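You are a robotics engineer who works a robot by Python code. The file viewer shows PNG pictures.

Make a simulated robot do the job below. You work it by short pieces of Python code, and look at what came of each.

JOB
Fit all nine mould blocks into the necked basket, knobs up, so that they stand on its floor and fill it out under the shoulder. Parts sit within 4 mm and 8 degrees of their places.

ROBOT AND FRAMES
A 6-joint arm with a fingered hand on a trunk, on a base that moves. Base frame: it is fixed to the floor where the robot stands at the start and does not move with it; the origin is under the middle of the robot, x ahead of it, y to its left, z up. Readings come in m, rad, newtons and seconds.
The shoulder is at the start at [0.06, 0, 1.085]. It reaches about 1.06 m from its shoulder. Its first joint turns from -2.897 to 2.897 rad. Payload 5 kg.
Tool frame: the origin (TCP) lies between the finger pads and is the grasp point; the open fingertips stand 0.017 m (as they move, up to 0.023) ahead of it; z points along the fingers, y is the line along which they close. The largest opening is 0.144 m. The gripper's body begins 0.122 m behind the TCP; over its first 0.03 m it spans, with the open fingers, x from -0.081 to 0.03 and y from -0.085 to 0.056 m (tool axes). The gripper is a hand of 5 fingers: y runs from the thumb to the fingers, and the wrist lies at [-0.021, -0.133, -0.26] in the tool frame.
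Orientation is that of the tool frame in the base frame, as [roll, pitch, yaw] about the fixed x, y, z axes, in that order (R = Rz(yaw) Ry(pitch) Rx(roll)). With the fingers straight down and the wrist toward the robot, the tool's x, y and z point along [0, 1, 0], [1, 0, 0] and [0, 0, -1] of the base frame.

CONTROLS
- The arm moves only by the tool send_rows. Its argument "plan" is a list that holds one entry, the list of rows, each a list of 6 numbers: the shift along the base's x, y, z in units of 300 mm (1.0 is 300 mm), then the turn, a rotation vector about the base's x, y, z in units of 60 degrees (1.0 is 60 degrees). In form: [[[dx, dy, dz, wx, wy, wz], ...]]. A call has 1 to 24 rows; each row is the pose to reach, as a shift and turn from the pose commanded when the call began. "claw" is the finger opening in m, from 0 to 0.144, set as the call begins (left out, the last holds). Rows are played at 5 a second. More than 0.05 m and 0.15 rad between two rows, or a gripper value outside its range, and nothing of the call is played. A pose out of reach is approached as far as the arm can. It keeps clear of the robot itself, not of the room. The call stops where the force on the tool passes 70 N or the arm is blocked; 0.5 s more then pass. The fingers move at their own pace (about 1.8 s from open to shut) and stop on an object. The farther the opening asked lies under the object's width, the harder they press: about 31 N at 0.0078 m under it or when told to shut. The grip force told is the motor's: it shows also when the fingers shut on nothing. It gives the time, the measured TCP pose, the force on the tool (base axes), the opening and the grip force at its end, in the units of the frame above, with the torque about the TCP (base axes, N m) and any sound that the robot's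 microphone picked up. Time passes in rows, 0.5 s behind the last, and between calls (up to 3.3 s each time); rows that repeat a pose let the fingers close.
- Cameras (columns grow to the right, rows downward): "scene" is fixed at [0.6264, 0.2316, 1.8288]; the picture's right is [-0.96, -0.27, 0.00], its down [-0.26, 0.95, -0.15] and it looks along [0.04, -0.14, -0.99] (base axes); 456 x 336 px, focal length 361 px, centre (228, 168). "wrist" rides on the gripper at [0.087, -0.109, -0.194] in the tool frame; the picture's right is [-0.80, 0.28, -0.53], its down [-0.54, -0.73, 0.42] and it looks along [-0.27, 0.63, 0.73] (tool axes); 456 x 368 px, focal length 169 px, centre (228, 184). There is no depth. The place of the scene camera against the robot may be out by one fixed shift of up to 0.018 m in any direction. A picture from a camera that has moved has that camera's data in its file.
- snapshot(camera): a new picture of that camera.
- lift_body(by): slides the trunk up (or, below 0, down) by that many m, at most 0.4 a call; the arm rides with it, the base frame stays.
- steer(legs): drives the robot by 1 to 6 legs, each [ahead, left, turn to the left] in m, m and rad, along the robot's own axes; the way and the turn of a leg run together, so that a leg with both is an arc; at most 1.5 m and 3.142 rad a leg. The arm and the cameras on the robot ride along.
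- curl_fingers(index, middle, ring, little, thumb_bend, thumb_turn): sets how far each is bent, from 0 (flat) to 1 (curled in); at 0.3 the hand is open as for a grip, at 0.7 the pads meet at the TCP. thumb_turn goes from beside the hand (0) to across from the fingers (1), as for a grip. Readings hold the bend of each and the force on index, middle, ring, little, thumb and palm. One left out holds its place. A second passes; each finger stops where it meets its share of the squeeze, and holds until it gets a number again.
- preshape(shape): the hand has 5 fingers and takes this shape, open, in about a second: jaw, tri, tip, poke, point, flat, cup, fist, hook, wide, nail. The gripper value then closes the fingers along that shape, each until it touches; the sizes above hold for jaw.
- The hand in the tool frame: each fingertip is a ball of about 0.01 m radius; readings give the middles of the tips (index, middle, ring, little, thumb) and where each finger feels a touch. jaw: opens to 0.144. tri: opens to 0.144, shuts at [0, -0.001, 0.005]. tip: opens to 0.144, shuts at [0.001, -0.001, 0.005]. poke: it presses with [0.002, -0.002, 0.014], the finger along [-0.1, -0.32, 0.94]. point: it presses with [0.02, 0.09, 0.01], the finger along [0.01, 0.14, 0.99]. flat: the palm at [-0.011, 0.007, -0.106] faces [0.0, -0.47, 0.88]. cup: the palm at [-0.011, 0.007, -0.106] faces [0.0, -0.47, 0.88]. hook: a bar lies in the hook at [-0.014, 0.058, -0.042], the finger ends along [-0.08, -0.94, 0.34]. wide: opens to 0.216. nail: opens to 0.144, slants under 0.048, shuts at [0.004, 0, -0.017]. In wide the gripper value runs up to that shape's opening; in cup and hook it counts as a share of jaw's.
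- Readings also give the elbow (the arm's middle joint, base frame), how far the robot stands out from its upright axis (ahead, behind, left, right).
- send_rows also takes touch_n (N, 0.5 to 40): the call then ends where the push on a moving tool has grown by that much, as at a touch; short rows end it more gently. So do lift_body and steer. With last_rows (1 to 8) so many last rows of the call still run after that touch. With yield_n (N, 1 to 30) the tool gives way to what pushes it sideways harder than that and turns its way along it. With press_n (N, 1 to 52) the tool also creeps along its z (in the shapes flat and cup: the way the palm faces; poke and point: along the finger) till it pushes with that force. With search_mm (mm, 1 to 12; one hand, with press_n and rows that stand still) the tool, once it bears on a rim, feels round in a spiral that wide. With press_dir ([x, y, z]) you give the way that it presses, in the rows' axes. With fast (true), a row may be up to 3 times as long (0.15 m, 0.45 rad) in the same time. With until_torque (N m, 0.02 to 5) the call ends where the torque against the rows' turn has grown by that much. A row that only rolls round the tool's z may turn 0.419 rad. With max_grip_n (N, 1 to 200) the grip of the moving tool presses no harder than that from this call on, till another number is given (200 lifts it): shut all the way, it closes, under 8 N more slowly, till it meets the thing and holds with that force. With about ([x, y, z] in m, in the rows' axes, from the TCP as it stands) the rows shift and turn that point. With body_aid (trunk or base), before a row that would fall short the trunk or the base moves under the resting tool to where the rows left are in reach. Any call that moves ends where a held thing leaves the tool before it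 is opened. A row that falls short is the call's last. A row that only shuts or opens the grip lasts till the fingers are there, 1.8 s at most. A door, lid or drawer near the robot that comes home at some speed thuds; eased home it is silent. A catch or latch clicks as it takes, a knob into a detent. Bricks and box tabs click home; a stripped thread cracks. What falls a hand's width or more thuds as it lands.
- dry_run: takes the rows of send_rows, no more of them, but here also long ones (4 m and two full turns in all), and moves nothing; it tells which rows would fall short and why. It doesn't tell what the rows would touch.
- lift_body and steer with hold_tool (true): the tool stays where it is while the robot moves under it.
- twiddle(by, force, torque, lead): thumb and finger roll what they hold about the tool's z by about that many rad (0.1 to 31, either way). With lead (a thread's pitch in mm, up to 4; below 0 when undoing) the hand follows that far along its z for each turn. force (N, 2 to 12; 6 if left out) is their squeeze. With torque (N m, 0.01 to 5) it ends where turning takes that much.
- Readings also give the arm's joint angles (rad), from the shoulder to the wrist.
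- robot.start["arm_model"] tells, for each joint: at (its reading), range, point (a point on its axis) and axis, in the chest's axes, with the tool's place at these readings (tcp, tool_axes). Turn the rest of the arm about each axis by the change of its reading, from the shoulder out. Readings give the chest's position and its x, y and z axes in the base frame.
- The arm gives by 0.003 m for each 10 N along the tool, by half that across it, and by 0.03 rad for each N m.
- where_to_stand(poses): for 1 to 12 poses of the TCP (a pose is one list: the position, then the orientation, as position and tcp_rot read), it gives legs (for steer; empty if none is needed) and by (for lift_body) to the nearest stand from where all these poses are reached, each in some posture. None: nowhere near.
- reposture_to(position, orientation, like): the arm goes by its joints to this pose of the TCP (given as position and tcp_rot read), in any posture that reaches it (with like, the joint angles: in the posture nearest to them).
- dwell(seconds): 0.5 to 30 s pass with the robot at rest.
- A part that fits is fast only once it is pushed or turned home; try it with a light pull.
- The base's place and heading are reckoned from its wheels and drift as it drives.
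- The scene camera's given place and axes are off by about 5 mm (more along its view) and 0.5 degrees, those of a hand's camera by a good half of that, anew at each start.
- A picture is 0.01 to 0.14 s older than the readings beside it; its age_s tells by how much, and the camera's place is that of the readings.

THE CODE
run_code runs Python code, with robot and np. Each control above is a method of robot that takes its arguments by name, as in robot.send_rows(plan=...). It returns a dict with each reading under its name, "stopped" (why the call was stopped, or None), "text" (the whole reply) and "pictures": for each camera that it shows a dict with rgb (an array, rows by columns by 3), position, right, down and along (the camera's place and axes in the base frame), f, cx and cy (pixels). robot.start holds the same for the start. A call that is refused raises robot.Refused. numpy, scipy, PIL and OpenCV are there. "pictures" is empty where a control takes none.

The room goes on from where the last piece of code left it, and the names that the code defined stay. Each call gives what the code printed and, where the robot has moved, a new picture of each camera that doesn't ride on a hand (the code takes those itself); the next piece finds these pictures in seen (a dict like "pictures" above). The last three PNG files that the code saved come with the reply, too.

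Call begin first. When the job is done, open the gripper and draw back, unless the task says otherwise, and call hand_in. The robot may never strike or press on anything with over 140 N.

Request:
begin()

```text
The code runs in /workdir/runs/start0.
clock: 0.0
position: [0.4468, -0.2575, 1.0471]
tcp_rot: [3.141, 0.001, 1.571]
ft_force: [-0.5, 0.4, 0.3]
wrist_torque: [-0.01, 0.01, -0.05]
finger_gap: 0.1437
grasp_force: 0.1
shape: jaw
bend: [0.3, 0.3, 0.3, 0.3, 0.3, 0.97]
finger forces: [0.0, 0.0, 0.0, 0.0, 0.0, 0.0]
fingertips: [[0.0093, 0.0814, 0.0043], [-0.0162, 0.0813, 0.0049], [-0.0394, 0.0828, -0.0001], [-0.0615, 0.0788, -0.026], [-0.0005, -0.0838, 0.0032]]
joint angles: [0.831, -0.147, 0.0, 2.14, 0.422, 0.93, -1.468]
elbow: [0.0491, 0.01, 1.4372]
trunk travel left (down, up): [-0.494, 0.096]
robot x, y, heading: [0.0018, 0.001, 0.0]
stands out: [0.556, 0.319, 0.319, 0.346]
chest position: [0.0011, -0.0009, 1.0837]
chest axes: [[1.0, 0.0, -0.0003], [0.0, 1.0, 0.0002], [0.0003, -0.0002, 1.0]]
at 0 s; pictures: scene
```

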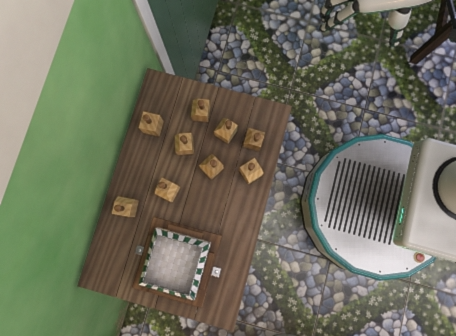

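```python
from PIL import Image
import cv2
print({k:v for k,v in robot.start.items() if k not in('pictures','text')})
for k,p in robot.start['pictures'].items():
    print(k,{a:b for a,b in p.items() if a!='rgb'})
def save(p,name,s=3,crop=None):
    im=p['rgb'] if isinstance(p,dict) else p
    if crop is not None: im=im[crop[1]:crop[3],crop[0]:crop[2]]
    Image.fromarray(cv2.resize(im,None,fx=s,fy=s,interpolation=cv2.INTER_CUBIC)).save(name)
p=robot.start['pictures']['scene']
save(p,'a.png',5,(70,60,300,336))
w=robot.snapshot(camera='wrist')
print(w['text'])
save(w['pictures']['wrist'],'w.png',2)
```

```text
{'stopped': None, 'clock': 0.0, 'position': [0.4468, -0.2575, 1.0471], 'tcp_rot': [3.141, 0.001, 1.571], 'ft_force': [-0.5, 0.4, 0.3], 'wrist_torque': [-0.01, 0.01, -0.05], 'finger_gap': 0.1437, 'grasp_force': 0.1, 'shape': 'jaw', 'bend': [0.3, 0.3, 0.3, 0.3, 0.3, 0.97], 'finger forces': [0.0, 0.0, 0.0, 0.0, 0.0, 0.0], 'fingertips': [[0.0093, 0.0814, 0.0043], [-0.0162, 0.0813, 0.0049], [-0.0394, 0.0828, -0.0001], [-0.0615, 0.0788, -0.026], [-0.0005, -0.0838, 0.0032]], 'joint angles': [0.831, -0.147, 0.0, 2.14, 0.422, 0.93, -1.468], 'elbow': [0.0491, 0.01, 1.4372], 'trunk travel left (down, up)': [-0.494, 0.096], 'robot x, y, heading': [0.0018, 0.001, 0.0], 'stands out': [0.556, 0.319, 0.319, 0.346], 'chest position': [0.0011, -0.0009, 1.0837], 'chest axes': [[1.0, 0.0, -0.0003], [0.0, 1.0, 0.0002], [0.0003, -0.0002, 1.0]], 'arm_model': {'at': [0.83043, -0.14591, 0.0, 2.14047, 0.42307, 0.92939, -1.46817], 'range': [[-2.86234, 2.86234], [-1.46608, 2.05949], [0.0, 0.0], [0.03491, 2.56563], [-2.86234, 2.86234], [-2.86234, 2.86234], [-3.00197, 3.00197]], 'point': [[0.0597, 0.0002, -0.1714], [0.0597, 0.0002, 0.0003], [0.0492, 0.0116, 0.1053], [0.051, 0.0096, 0.3559], [0.1426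, -0.0906, 0.3377], [0.3142, -0.2783, 0.223], [0.3563, -0.2784, 0.1671]], 'axis': [[0.0003, -0.0002, -1.0], [0.7382, 0.6746, 0.0001], [0.0, 0.0, 0.0], [0.7382, 0.6746, 0.0001], [0.615, -0.673, -0.4109], [0.989, 0.0882, 0.1187], [0.6016, -0.0007, -0.7988]], 'slides': [False, False, False, False, False, False, False], 'tcp': [0.4475, -0.2572, -0.0372], 'tool_axes': [[0.0006, 1.0, -0.0004], [1.0, -0.0006, -0.0002], [-0.0002, -0.0004, -1.0]]}}
scene {'position': array([0.6264, 0.2316, 1.8288]), 'right': array([-0.9638, -0.2666,  0.    ]), 'down': array([-0.2636,  0.9531, -0.1488]), 'along': array([ 0.0397, -0.1434, -0.9889]), 'f': 361.3, 'cx': 228.0, 'cy': 168.0, 'age_s': 0.039}
wrist {'position': array([ 0.3398, -0.1713,  1.2398]), 'right': array([ 0.2829, -0.7966,  0.5342]), 'down': array([-0.7265, -0.5416, -0.423 ]), 'along': array([ 0.6262, -0.2684, -0.7319]), 'f': 169.0, 'cx': 228.0, 'cy': 184.0, 'age_s': 0.045}
taken
at 0 s; pictures: a.png, w.png
```

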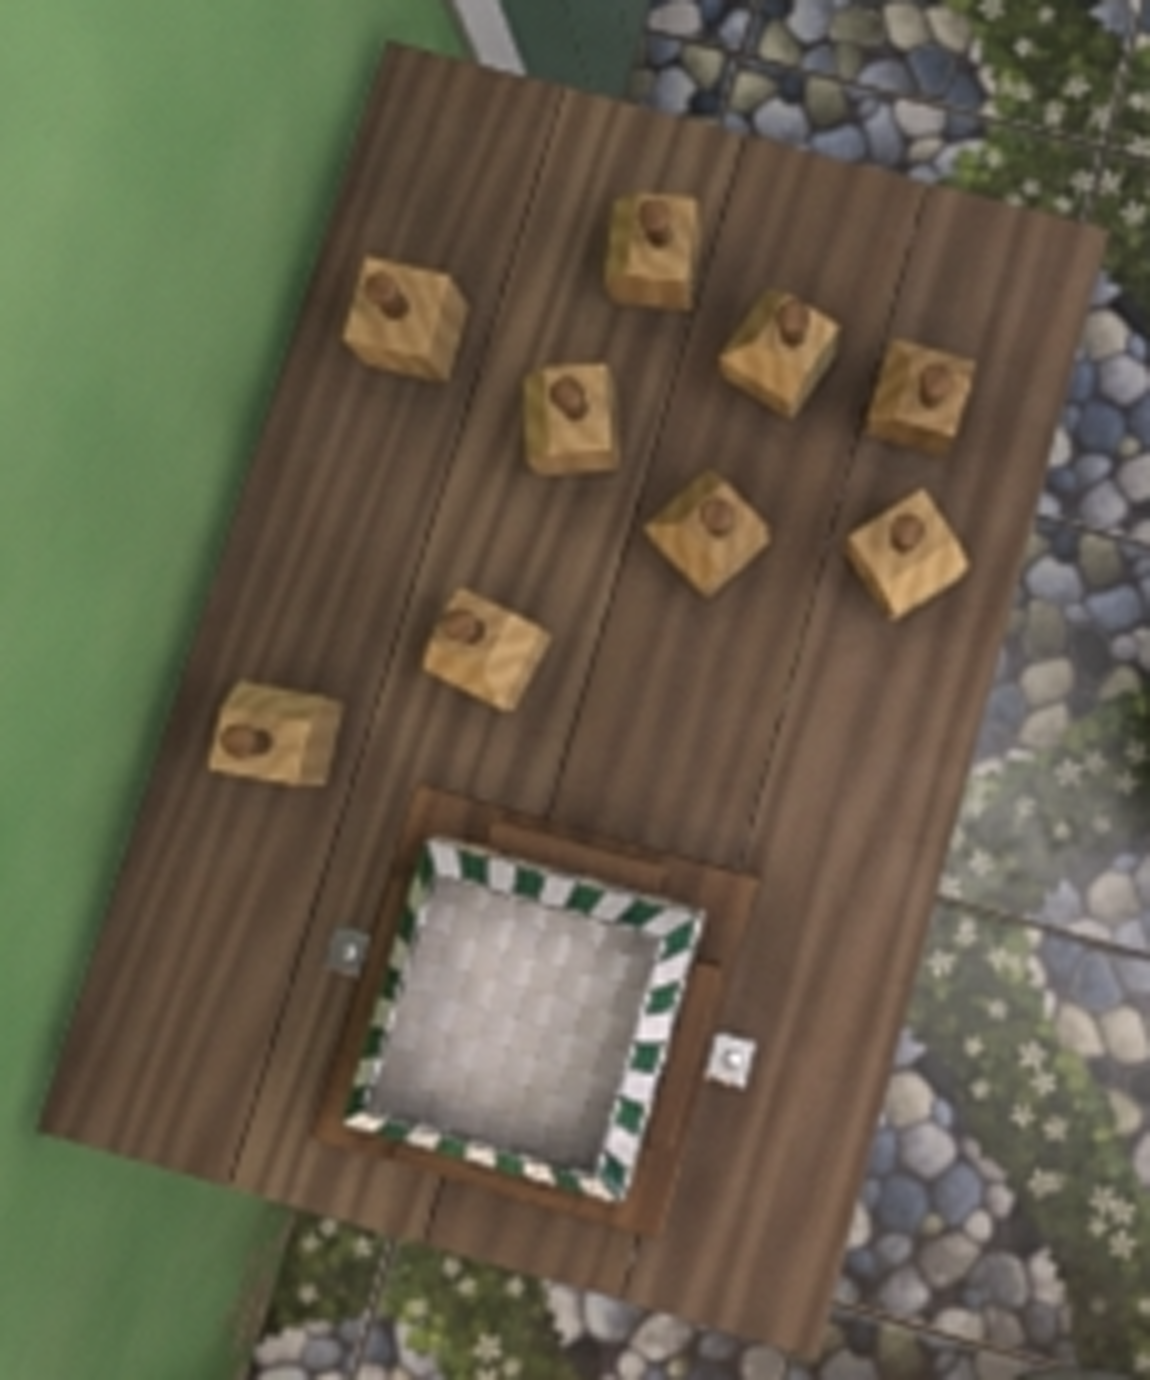

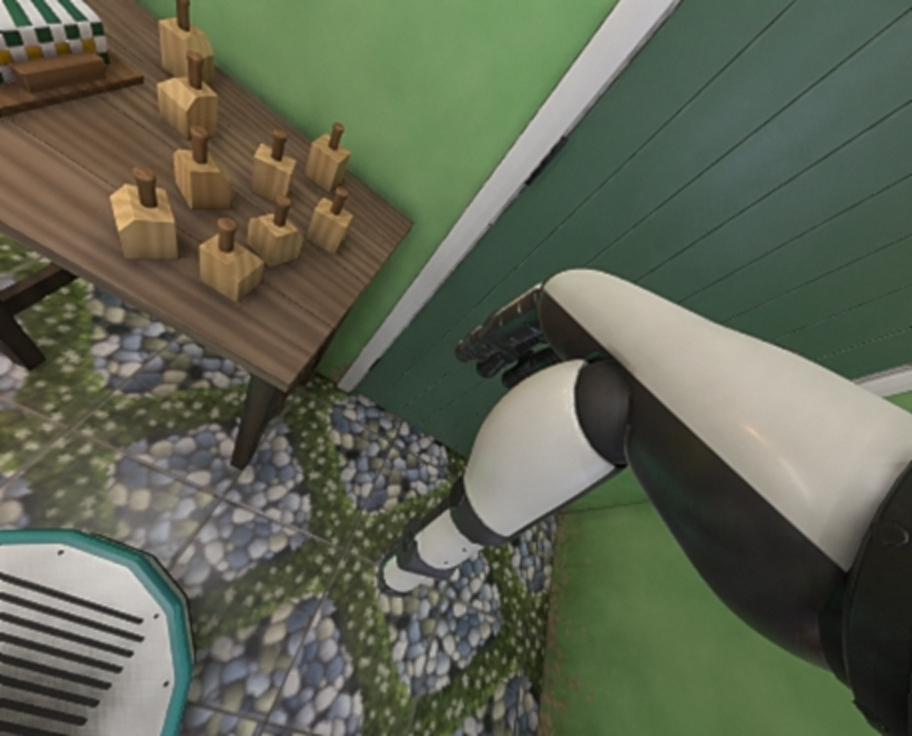

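```python
import time
from scipy.spatial.transform import Rotation as Rot
from scipy.optimize import least_squares
np.set_printoptions(precision=4,suppress=True,linewidth=150)
def ray(p,u,v):
    d=np.array(p['along'])+np.array(p['right'])*(u-p['cx'])/p['f']+np.array(p['down'])*(v-p['cy'])/p['f']
    return np.array(p['position']),d/np.linalg.norm(d)
def proj(p,X):
    X=np.asarray(X,float)-p['position']
    z=X@p['along']
    return np.stack([p['cx']+p['f']*(X@p['right'])/z,p['cy']+p['f']*(X@p['down'])/z],-1)
def tri(obs):
    A=np.zeros((3,3));b=np.zeros(3)
    for p,u,v in obs:
        o,d=ray(p,u,v);M=np.eye(3)-np.outer(d,d);A+=M;b+=M@o
    X=np.linalg.solve(A,b)
    return X,[np.round(proj(p,X)-[u,v],1) for p,u,v in obs]
def onz(p,u,v,z):
    o,d=ray(p,u,v);return o+d*(z-o[2])/d[2]
S0=robot.start['pictures']['scene'];W0=w['pictures']['wrist']
def s5(u,v): return (S0,70+u/5,60+v/5)
print(tri([s5(1105,230),(W0,288/2,390/2)]))
print(tri([s5(388,42),(W0,412/2,224/2)]))
print(tri([s5(937,378),(W0,226/2,224/2)]))
print(tri([s5(907,530),(W0,144/2,174/2)]))
print(tri([s5(380,290),(W0,338/2,128/2)]))
print(tri([s5(420,788),(W0,143/2,78/2)]))
```

```text
(array([ 0.5327, -0.1379,  0.8032]), [array([1.2, 2.6]), array([ 3.6, -0.6])])
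(array([ 0.9737, -0.1327,  0.808 ]), [array([0.6, 3.2]), array([2.3, 0.1])])
(array([0.6076, 0.0025, 0.9169]), [array([1.2, 2.3]), array([3.8, 0.1])])
(array([0.6025, 0.082 , 0.9158]), [array([1.2, 1.8]), array([3.8, 0.3])])
(array([0.9017, 0.0342, 0.9113]), [array([0.8, 2.6]), array([2.3, 0.3])])
(array([0.8224, 0.2773, 0.8221]), [array([1.1, 1.8]), array([2.6, 0.5])])
at 0 s; pictures: none, as the robot has not moved
```

```python
import pickle
ST={'last':robot.start}
def RR(r): return Rot.from_euler('xyz',r).as_matrix()
def Rz(a): return Rot.from_euler('z',a).as_matrix()
R0=np.array([[0,1,0],[1,0,0],[0,0,-1.]])
def cur(): 
    r=ST['last'];return np.array(r['position']),RR(r['tcp_rot'])
def brief(r):
    print('t=%.1f'%r['clock'],'pos',np.array(r['position']),'rot',np.array(r['tcp_rot']),'F',r['ft_force'],'T',r['wrist_torque'],'gap',r['finger_gap'],'gf',r['grasp_force'],'ff',r['finger forces'],'stop',r['stopped'])
def mkrows(dp,dr,step=0.04,rstep=0.12,nmin=1):
    n=int(max(nmin,np.ceil(np.linalg.norm(dp)/step),np.ceil(np.linalg.norm(dr)/rstep)))
    return [list(np.r_[dp*(i/n)/0.3,dr*(i/n)/(np.pi/3)]) for i in range(1,n+1)]
def send(rows,**kw):
    r=robot.send_rows(plan=[[list(map(float,x)) for x in rows]],**kw);ST['last']=r;return r
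def goto(p,R=None,step=0.04,rstep=0.12,quiet=False,hold=0,**kw):
    p0,Rc=cur()
    if R is None:R=Rc
    dp=np.array(p,float)-p0;dr=Rot.from_matrix(R@Rc.T).as_rotvec()
    n=int(max(1,np.ceil(np.linalg.norm(dp)/step),np.ceil(np.linalg.norm(dr)/rstep)))
    k=int(np.ceil(n/(24-hold)))
    for j in range(k):
        rows=mkrows(dp/k,dr/k,step,rstep)
        if j==k-1: rows+= [rows[-1]]*hold
        r=send(rows,**kw)
        if r['stopped']:break
    if not quiet:brief(r)
    return r
def dry(p,R=None):
    p0,Rc=cur()
    if R is None:R=Rc
    dp=np.array(p,float)-p0;dr=Rot.from_matrix(R@Rc.T).as_rotvec()
    n=8
    rows=[list(map(float,np.r_[dp*(i/n)/0.3,dr*(i/n)/(np.pi/3)])) for i in range(1,n+1)]
    return robot.dry_run(plan=[rows])['text']
PICS=[]
def snap(cam='wrist',tag=''):
    p=robot.snapshot(camera=cam)['pictures'][cam];p=dict(p);p['cam']=cam;p['tag']=tag;p['tp'],p['tR']=cur();PICS.append(p);return p
print(dry([0.6,0.1,1.08],R0))
r=goto([0.6,0.1,1.08],R0)
print(r['text'])
save(snap(),'w.png',2)
```

```text
every row is in reach
fingertips at the last pose, as now bent (base frame): [[0.682, 0.109, 1.075], [0.683, 0.084, 1.074], [0.684, 0.061, 1.08], [0.681, 0.039, 1.106], [0.518, 0.1, 1.077]]
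t=3.2 pos [0.6013 0.1008 1.0789] rot [-3.141  0.001  1.569] F [0.1, 0.1, -0.4] T [0.04, -0.01, -0.01] gap 0.1437 gf 0.0 ff [0.0, 0.0, 0.1, 0.0, 0.0, 0.0] stop None
clock: 3.2
position: [0.6013, 0.1008, 1.0789]
tcp_rot: [-3.141, 0.001, 1.569]
ft_force: [0.1, 0.1, -0.4]
wrist_torque: [0.04, -0.01, -0.01]
finger_gap: 0.1437
grasp_force: 0.0
shape: jaw
bend: [0.3, 0.3, 0.3, 0.3, 0.3, 0.97]
finger forces: [0.0, 0.0, 0.1, 0.0, 0.0, 0.0]
fingertips: [[0.0093, 0.0814, 0.0043], [-0.0162, 0.0813, 0.0049], [-0.0394, 0.0828, -0.0001], [-0.0615, 0.0788, -0.026], [-0.0005, -0.0838, 0.0032]]
joint angles: [-0.188, -0.068, 0.0, 1.977, -0.382, 0.702, 0.138]
elbow: [0.0772, 0.0021, 1.4411]
joints allow a turn about the tool's z of: [2.269, -2.094]
trunk travel left (down, up): [-0.494, 0.096]
robot x, y, heading: [0.0018, 0.001, 0.0]
stands out: [0.709, 0.319, 0.319, 0.319]
chest position: [0.0008, 0.0006, 1.0845]
chest axes: [[1.0, 0.0001, -0.0007], [-0.0001, 1.0, -0.0006], [0.0007, 0.0006, 1.0]]
at 3 s; pictures: scene, w.png
```

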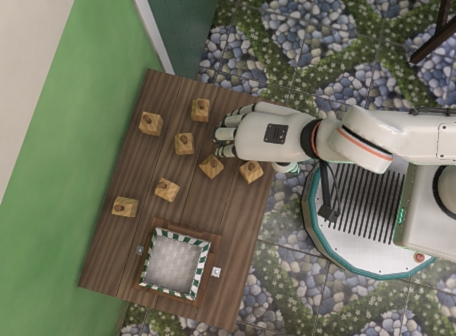

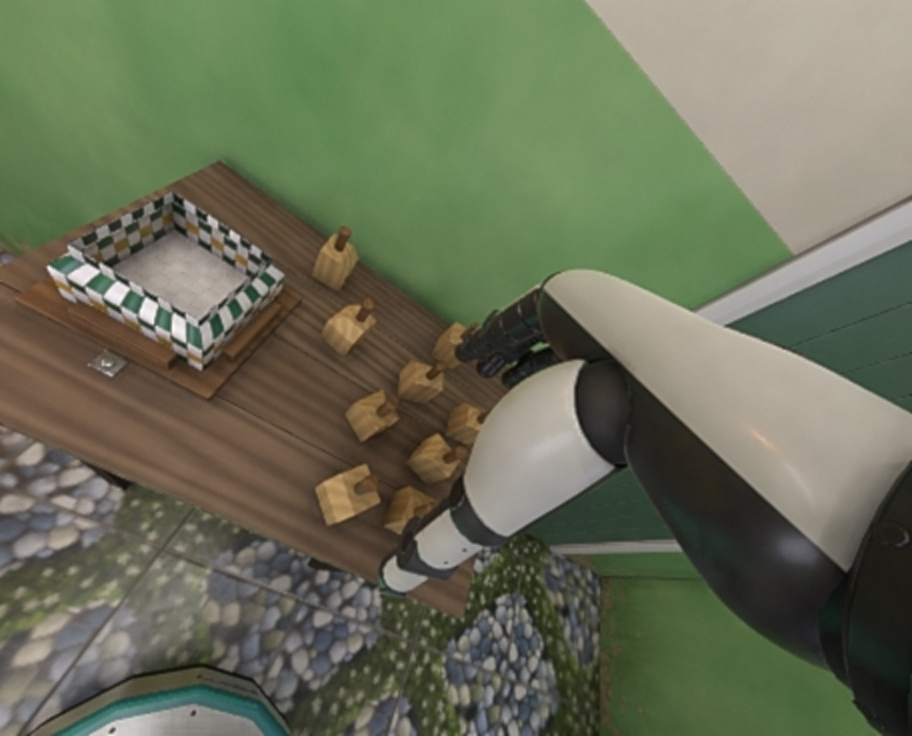

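```python
for i,(p,a) in enumerate([([0.62,0.28,0.99],0),([0.76,0.28,0.99],0),([0.78,0.14,0.99],0)]):
    r=goto(p,Rz(a)@R0)
    save(snap(),f'w{i}.png',3)
```

```text
t=5.0 pos [0.6195 0.2797 0.9914] rot [-3.139  0.006  1.569] F [-0.8, -0.1, 0.0] T [0.02, -0.02, 0.0] gap 0.1437 gf 0.0 ff [0.0, 0.1, 0.0, 0.1, 0.0, 0.0] stop None
t=6.2 pos [0.7612 0.2801 0.9916] rot [-3.136 -0.007  1.573] F [0.6, -0.1, 1.1] T [0.0, 0.01, 0.0] gap 0.1438 gf 0.1 ff [0.1, 0.0, 0.0, 0.1, 0.0, 0.1] stop None
t=7.4 pos [0.78   0.1387 0.987 ] rot [ 3.137 -0.004  1.574] F [0.4, 0.4, 0.6] T [0.04, 0.0, -0.04] gap 0.1438 gf 0.0 ff [0.0, 0.1, 0.0, 0.0, 0.1, 0.0] stop None
at 7 s; pictures: scene, w0.png, w1.png, w2.png
```

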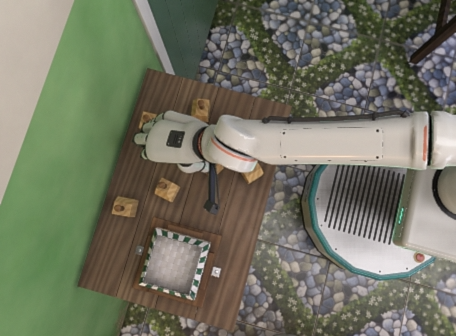

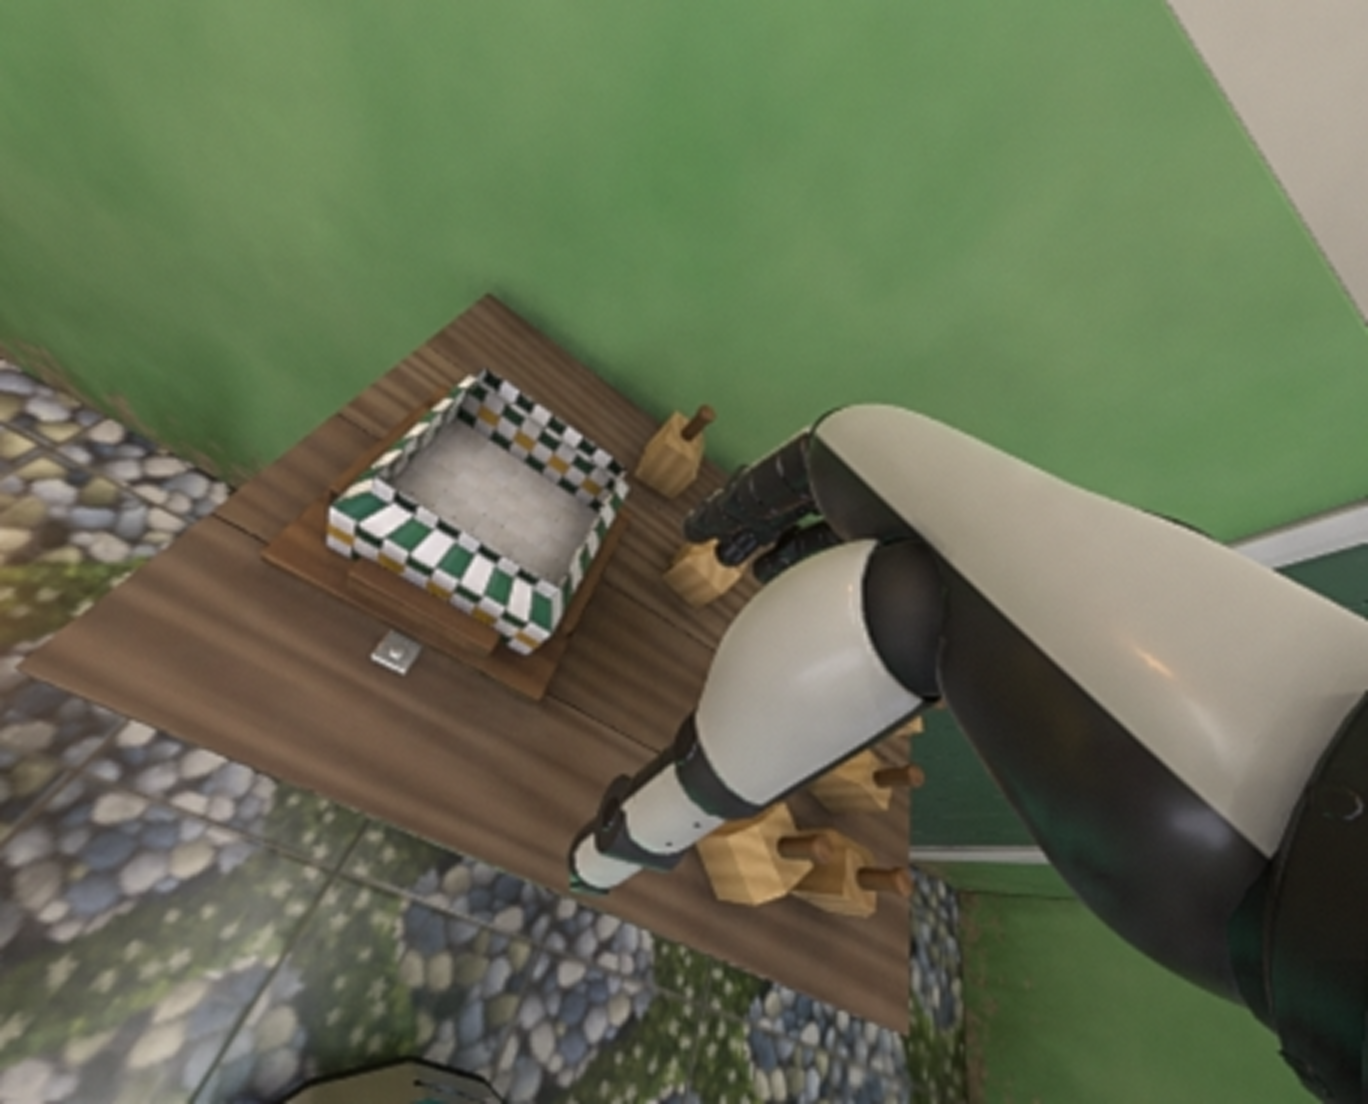

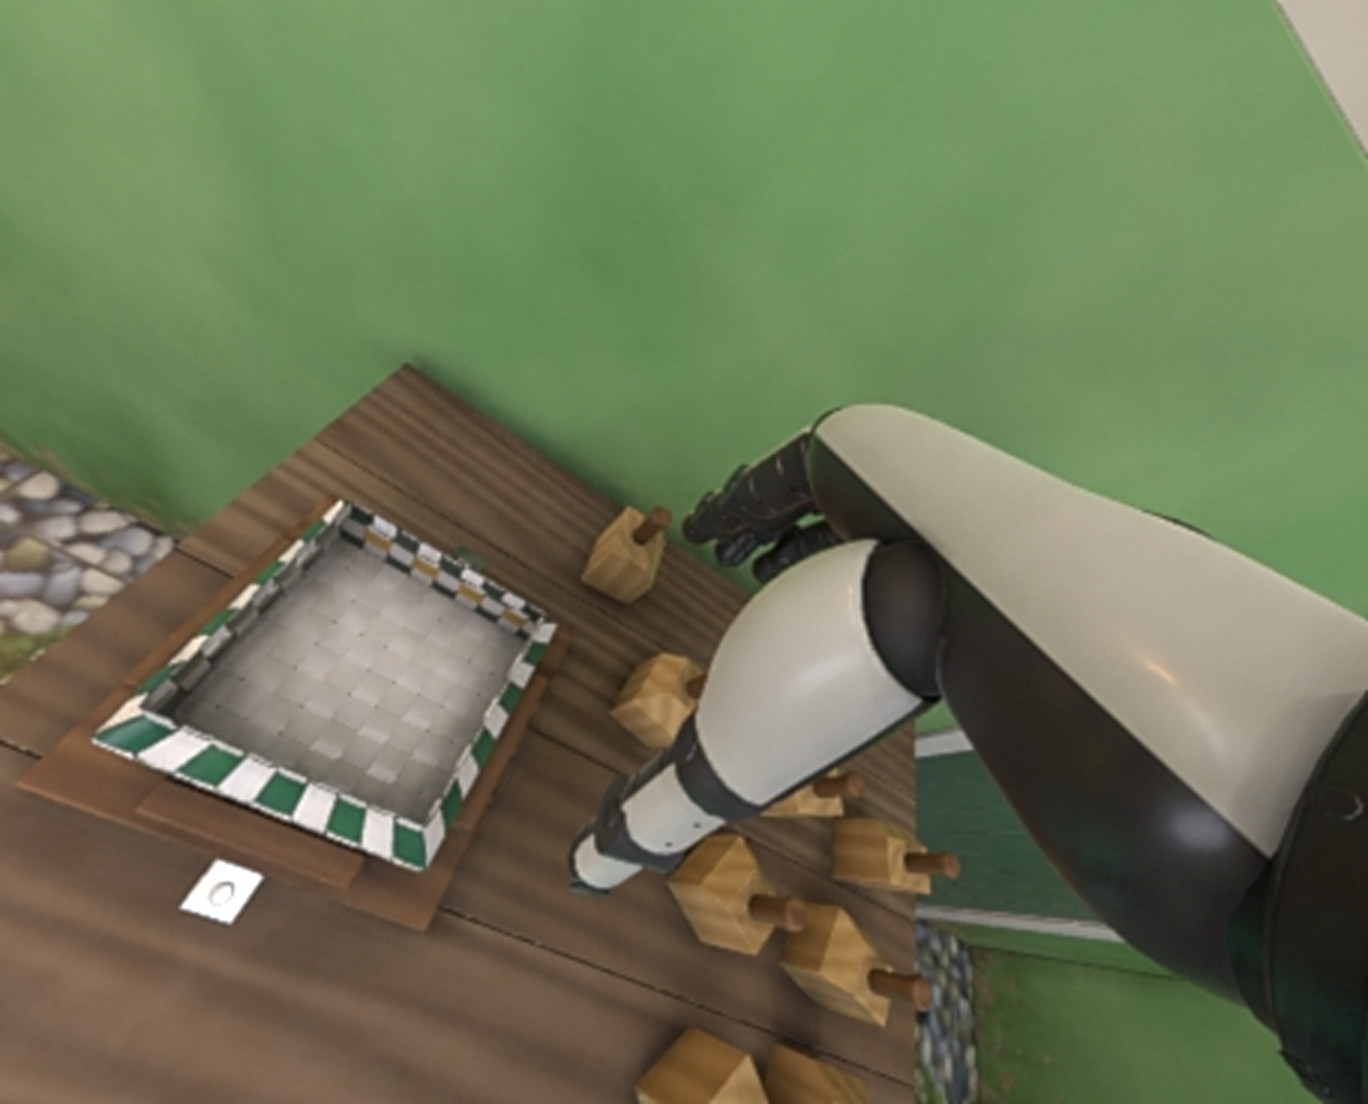

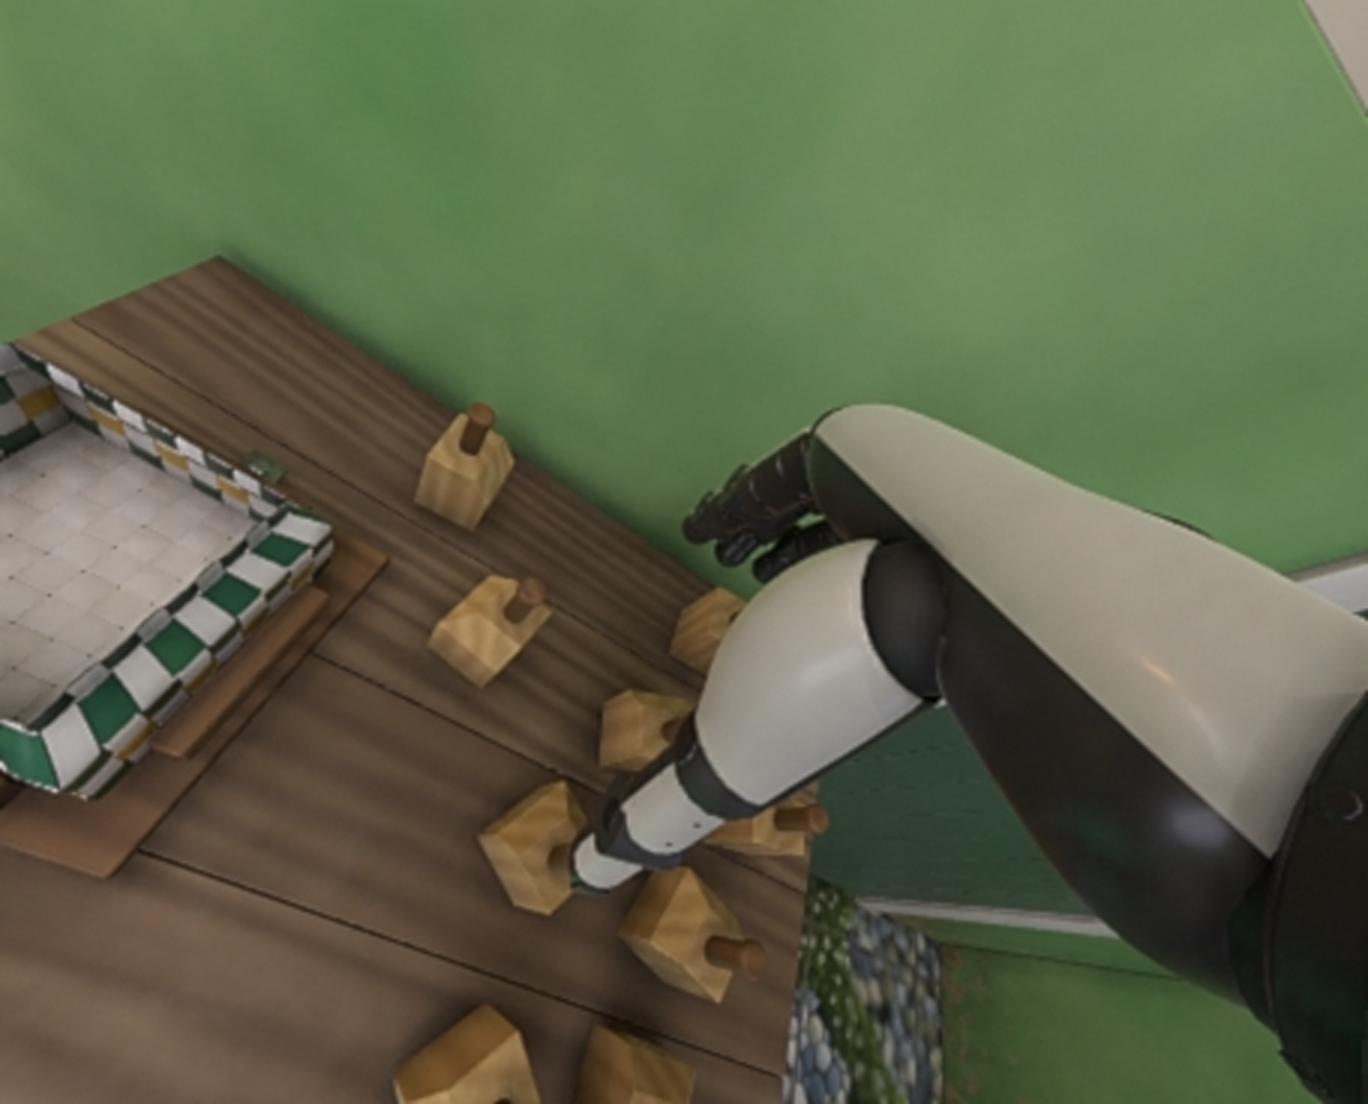

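```python
views=[([0.78,0.0,0.98],0),([0.76,-0.12,0.98],0),([0.6,-0.1,0.98],0),([0.6,-0.05,0.98],-0.8),([0.68,0.02,0.98],-1.5),([0.6,0.2,0.98],-1.5)]
for i,(p,a) in enumerate(views):
    t=dry(p,Rz(a)@R0)
    if not t.startswith('every'): print(i,t);continue
    r=goto(p,Rz(a)@R0,hold=2)
    snap()
ims=[q['rgb'] for q in PICS[-6:]]
save(np.vstack([np.hstack(ims[:3]),np.hstack(ims[3:])]),'m.png',1.4)
```

```text
t=9.3 pos [0.7819 0.003  0.9817] rot [3.137 0.008 1.568] F [0.1, -0.9, -0.2] T [0.0, 0.03, -0.01] gap 0.1438 gf 0.0 ff [0.0, 0.0, 0.0, 0.0, 0.0, 0.1] stop None
t=10.7 pos [ 0.7587 -0.1228  0.9804] rot [ 3.139 -0.003  1.569] F [-0.5, 0.5, 0.5] T [0.0, 0.02, -0.01] gap 0.1438 gf 0.0 ff [0.0, 0.0, 0.0, 0.1, 0.0, 0.0] stop None
t=12.2 pos [ 0.5966 -0.1004  0.9804] rot [-3.136 -0.003  1.573] F [-0.3, 1.2, -0.4] T [0.01, 0.02, -0.02] gap 0.1438 gf 0.0 ff [0.0, 0.0, 0.1, 0.0, 0.0, 0.0] stop None
t=14.5 pos [ 0.6031 -0.0498  0.9794] rot [3.137 0.    0.769] F [-0.4, -0.2, 0.0] T [0.04, 0.04, 0.03] gap 0.1438 gf 0.0 ff [0.0, 0.0, 0.1, 0.0, 0.0, 0.0] stop None
t=16.5 pos [0.6774 0.0197 0.9789] rot [-3.139 -0.002  0.068] F [0.1, -0.4, 0.4] T [0.0, 0.01, -0.02] gap 0.1438 gf 0.1 ff [0.0, 0.1, 0.1, 0.0, 0.1, 0.1] stop None
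t=18.4 pos [0.6011 0.2012 0.981 ] rot [-3.14   0.005  0.077] F [0.2, -0.5, -0.1] T [0.0, 0.01, 0.01] gap 0.1438 gf 0.1 ff [0.1, 0.1, 0.1, 0.1, 0.1, 0.1] stop None
at 18 s; pictures: scene, m.png
```

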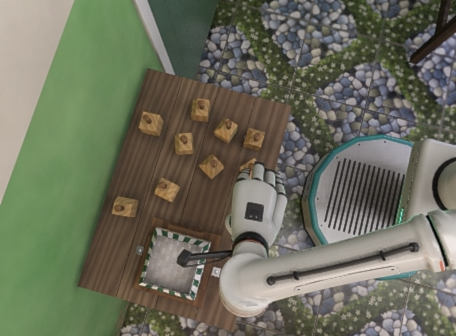

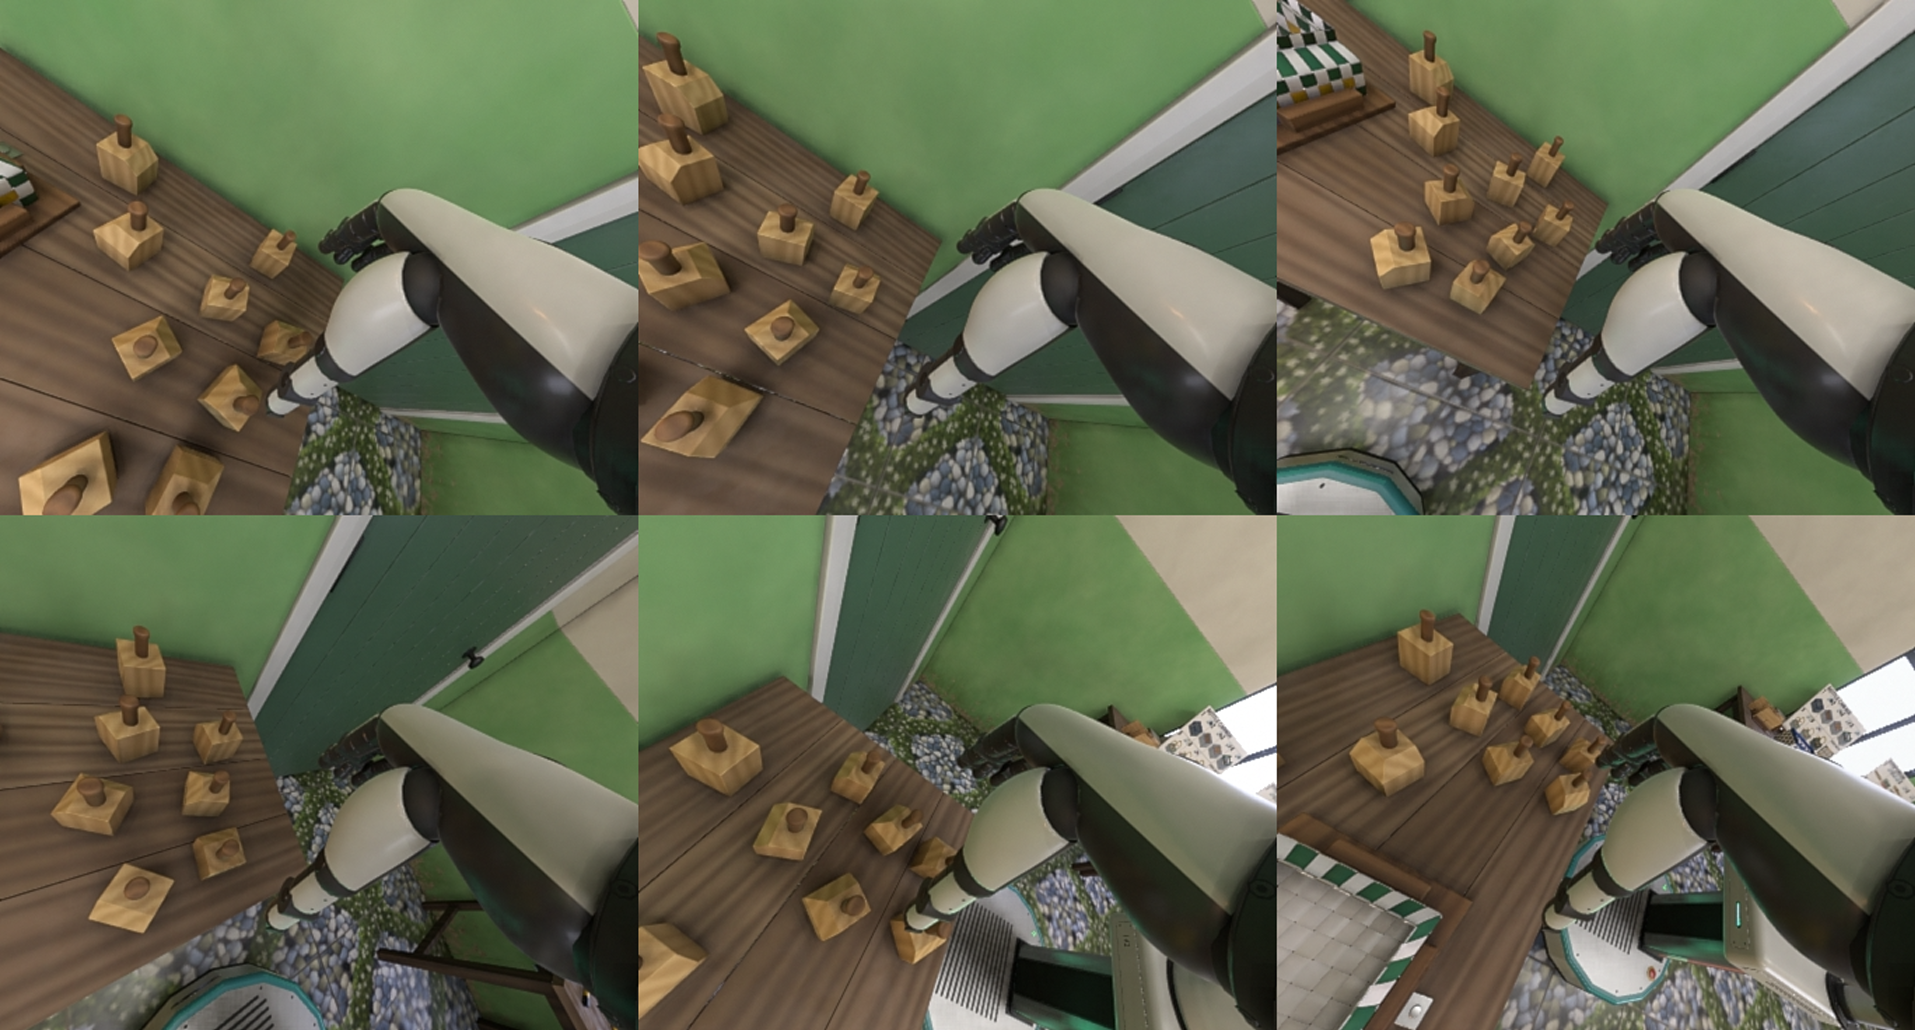

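```python
views=[([0.62,0.42,0.98],-1.5),([0.62,0.36,0.98],-0.8),([0.74,0.38,0.98],-0.8),([0.76,0.28,0.98],0.7),([0.82,0.34,0.98],1.4),([0.82,0.16,0.98],1.4),([0.82,0.0,0.98],1.4),([0.74,-0.06,0.98],0.8),([0.74,0.12,0.98],-0.8)]
n0=len(PICS)
for i,(p,a) in enumerate(views):
    t=dry(p,Rz(a)@R0)
    if not t.startswith('every'): print(i,t);continue
    r=goto(p,Rz(a)@R0,hold=2)
    snap()
def montage(ims,nc=3):
    ims=list(ims)
    while len(ims)%nc: ims.append(np.zeros_like(ims[0]))
    return np.vstack([np.hstack(ims[i:i+nc]) for i in range(0,len(ims),nc)])
save(montage([q['rgb'] for q in PICS[n0:]]),'m.png',1.4)
```

```text
0 would fall short: row 8 (row 8: joint 5 at its end (1 is at the shoulder); short by 0.011 m and 0.0 rad; the last pose is in reach with the trunk moved by 0.05 m; with body_aid the robot looks for a place from which the rows are in reach)
fingertips at the last pose, as now bent (base frame): [[0.635, 0.34, 0.974], [0.61, 0.337, 0.973], [0.587, 0.334, 0.979], [0.565, 0.336, 1.006], [0.614, 0.503, 0.976]]
t=20.2 pos [0.6211 0.3604 0.9796] rot [ 3.141 -0.001  0.767] F [-0.2, 0.2, 0.0] T [0.01, 0.0, 0.02] gap 0.1438 gf 0.0 ff [0.0, 0.1, 0.0, 0.0, 0.0, 0.0] stop None
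t=21.6 pos [0.7382 0.3796 0.9792] rot [3.138 0.006 0.774] F [0.0, 0.2, 0.4] T [0.01, 0.01, -0.02] gap 0.1438 gf 0.1 ff [0.0, 0.0, 0.0, 0.1, 0.0, 0.1] stop None
t=24.6 pos [0.7623 0.2787 0.9802] rot [-3.136  0.     2.269] F [0.6, -0.3, 0.6] T [0.04, 0.01, -0.01] gap 0.1438 gf 0.1 ff [0.0, 0.0, 0.0, 0.1, 0.0, 0.0] stop None
4 would fall short: row 7, 8 (row 7: the arm is stretched; short by 0.007 m and 0.052 rad; no clear posture reaches the last pose from here; it does with the base 0.1 m ahead and 0.0 to the left; it does with the tool turned by [0.297, -0.419, 0.0] rad about the base axes; with body_aid the robot looks for a place from which the rows are in reach)
fingertips at the last pose, as now bent (base frame): [[0.823, 0.423, 0.976], [0.848, 0.419, 0.974], [0.871, 0.416, 0.98], [0.892, 0.41, 1.007], [0.805, 0.259, 0.977]]
5 would fall short: row 8 (row 8: the arm is stretched; short by 0.005 m and 0.035 rad; the last pose is in reach with the trunk moved by 0.05 m; with body_aid the robot looks for a place from which the rows are in reach)
fingertips at the last pose, as now bent (base frame): [[0.823, 0.243, 0.976], [0.848, 0.239, 0.974], [0.871, 0.236, 0.98], [0.892, 0.23, 1.007], [0.805, 0.079, 0.977]]
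6 would fall short: row 8 (row 8: the arm is stretched; short by 0.025 m and 0.07 rad; no clear posture reaches the last pose from here; it does with the base 0.1 m ahead and 0.0 to the left; it does with the tool turned by [0.297, -0.419, 0.0] rad about the base axes; with body_aid the robot looks for a place from which the rows are in reach)
fingertips at the last pose, as now bent (base frame): [[0.823, 0.083, 0.976], [0.848, 0.079, 0.974], [0.871, 0.076, 0.98], [0.892, 0.07, 1.007], [0.805, -0.081, 0.977]]
t=27.8 pos [ 0.7395 -0.0577  0.9782] rot [ 3.141 -0.007  2.369] F [0.9, 0.2, -1.2] T [0.02, -0.02, 0.01] gap 0.1438 gf 0.0 ff [0.0, 0.0, 0.0, 0.1, 0.0, 0.1] stop None
t=31.8 pos [0.7392 0.1181 0.9811] rot [ 3.139 -0.002  0.777] F [-0.4, 0.0, 0.0] T [0.02, 0.0, 0.01] gap 0.1438 gf 0.1 ff [0.0, 0.0, 0.0, 0.0, 0.0, 0.1] stop None
at 32 s; pictures: scene, m.png
```

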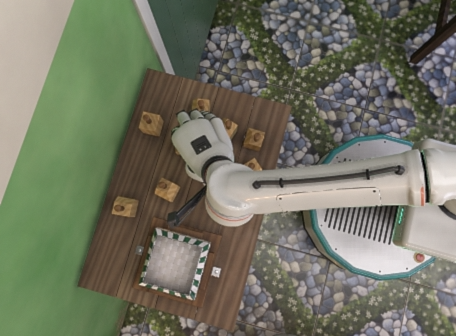

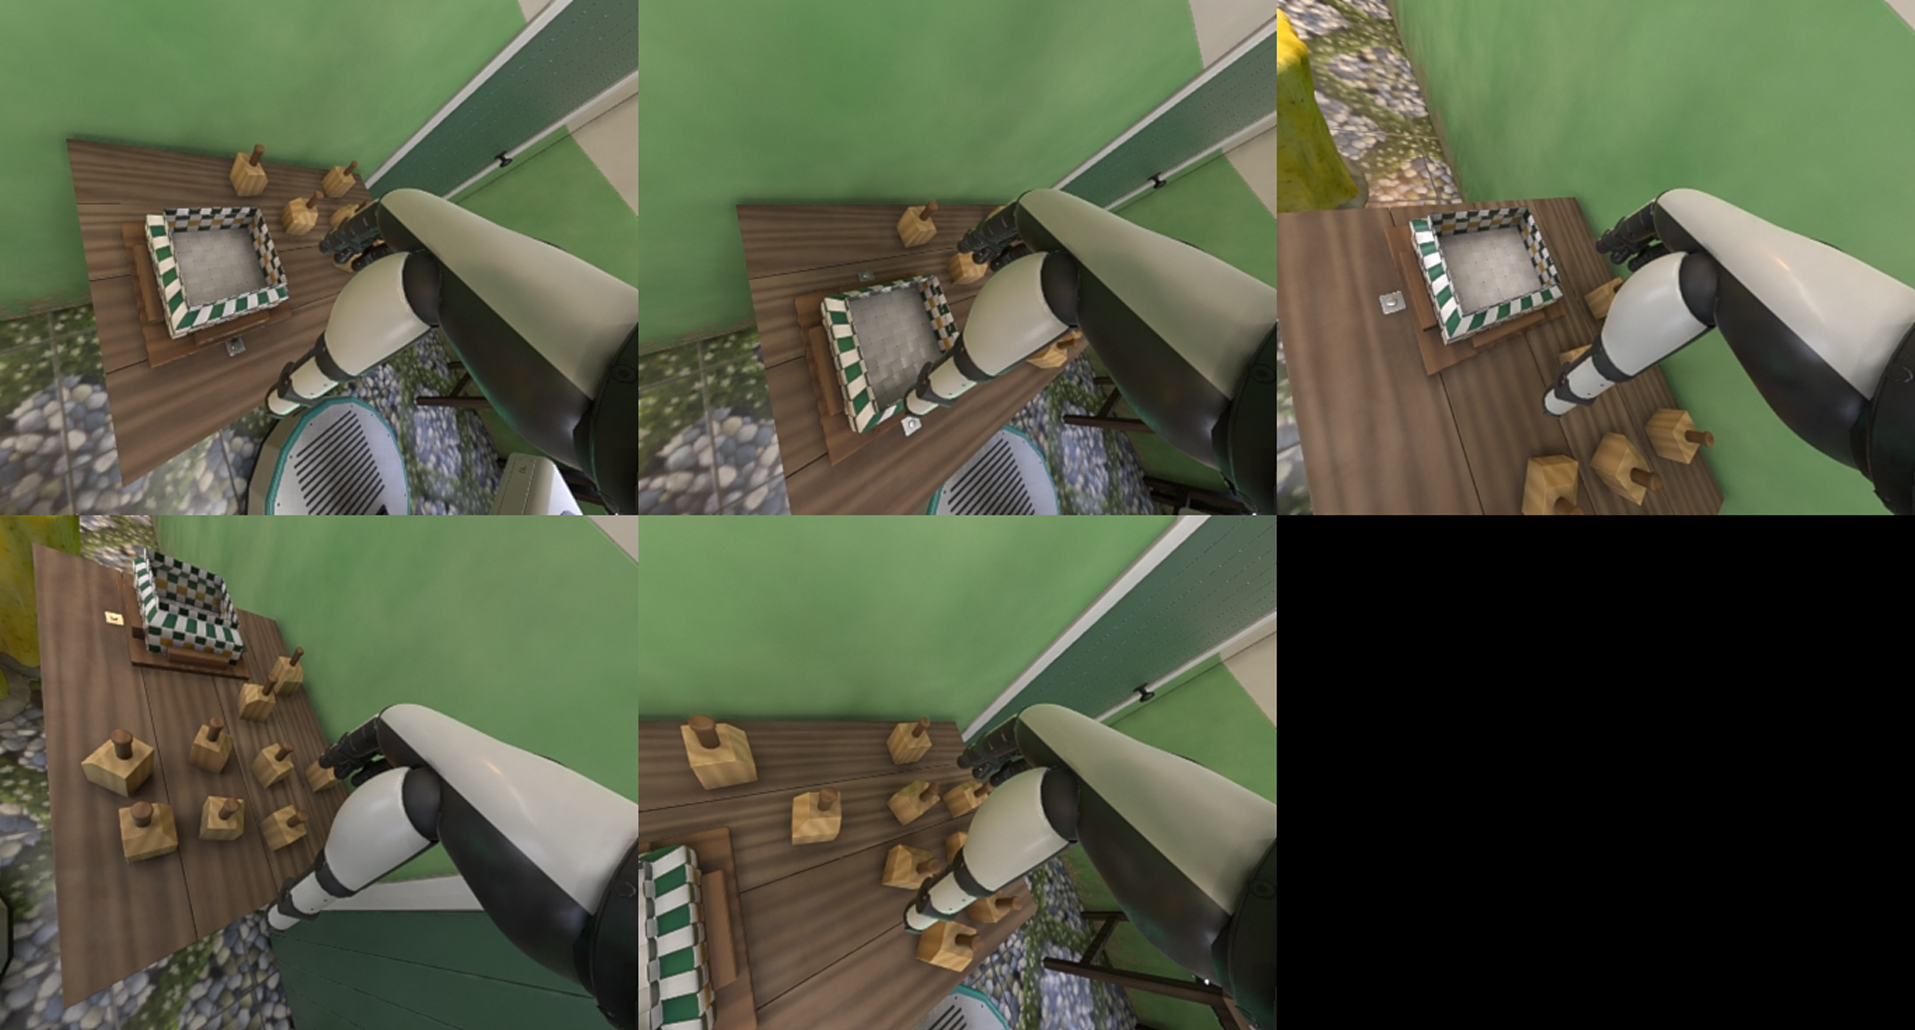

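```python
S0=dict(S0);S0['cam']='scene'
kn5=[(380,290),(655,215),(793,318),(937,378),(568,395),(718,515),(907,530),(460,625),(238,742)]
K0=np.array([onz(*s5(*k),0.915) for k in kn5]);print(K0)
def virt(p,C,half=0.06,n=240):
    o=np.array(p['position']);a=C-o;d=np.linalg.norm(a);a=a/d
    up=np.array([0,0,1.]) if abs(a[2])<0.985 else np.array([1.,0,0])
    r=np.cross(a,up);r/=np.linalg.norm(r);dn=np.cross(a,r)
    q=dict(position=o,along=a,right=r,down=dn,f=n/2*d/half,cx=n/2,cy=n/2)
    u,v=np.meshgrid(np.arange(n)+.5,np.arange(n)+.5)
    X=o+a+r*((u-q['cx'])/q['f'])[...,None]+dn*((v-q['cy'])/q['f'])[...,None]
    uv=proj(p,X).astype(np.float32)-0.5
    q['rgb']=cv2.remap(p['rgb'],uv[...,0],uv[...,1],cv2.INTER_CUBIC)
    return q
# hand mask (open jaw)
HM=np.zeros((368,456),np.uint8)
cv2.fillPoly(HM,[(np.array([(675,520),(720,470),(800,420),(850,395),(920,405),(1368,610),(1368,1104),(1310,1104),(1230,1010),(1100,940),(990,810),(925,715),(770,820),(690,875),(600,905),(560,890),(565,840),(610,765),(685,715),(700,650),(745,590),(705,565)])/3).astype(np.int32)],1)
def visible(p,X,m=3):
    uv=proj(p,X);h,w_=p['rgb'].shape[:2]
    ok=(uv[...,0]>m)&(uv[...,0]<w_-m)&(uv[...,1]>m)&(uv[...,1]<h-m)&((X-p['position'])@p['along']>0.02)
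    if p['cam']=='wrist':
        M=p.get('mask',HM)
        ok=ok&(M[np.clip(uv[...,1],0,h-1).astype(int),np.clip(uv[...,0],0,w_-1).astype(int)]==0)
    return ok
def blockviews(k,n=8):
    C=np.r_[K0[k,:2],0.855];L=[]
    for i,p in enumerate(PICS):
        X=C+np.array([[0,0,0],[.02,0,0],[-.02,0,0],[0,.02,0],[0,-.02,0],[0,0,.04]])
        if visible(p,X).all():
            L.append(((C-p['position'])@p['along'],i))
    return [i for _,i in sorted(L)[:n]]
for g in range(3):
    rows=[]
    for k in range(3*g,3*g+3):
        ims=[]
        for i in blockviews(k,7):
            q=virt(PICS[i],np.r_[K0[k,:2],0.855],0.065,260);im=q['rgb'].copy()
            cv2.putText(im,f"{k}:{i} az{np.degrees(np.arctan2(-q['along'][1],-q['along'][0])):.0f}",(2,14),0,0.5,(255,255,255));ims.append(im)
        while len(ims)<7:ims.append(np.zeros_like(ims[0]))
        rows.append(np.hstack(ims))
    save(np.vstack(rows),f'b{g}.png',1)
```

```text
[[ 0.9047  0.0289  0.915 ]
 [ 0.7776 -0.0485  0.915 ]
 [ 0.6928 -0.0141  0.915 ]
 [ 0.6123 -0.0031  0.915 ]
 [ 0.7941  0.0566  0.915 ]
 [ 0.7021  0.0964  0.915 ]
 [ 0.6067  0.0781  0.915 ]
 [ 0.813   0.1859  0.915 ]
 [ 0.9033  0.2722  0.915 ]]
at 32 s; pictures: b0.png, b1.png, b2.png
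```

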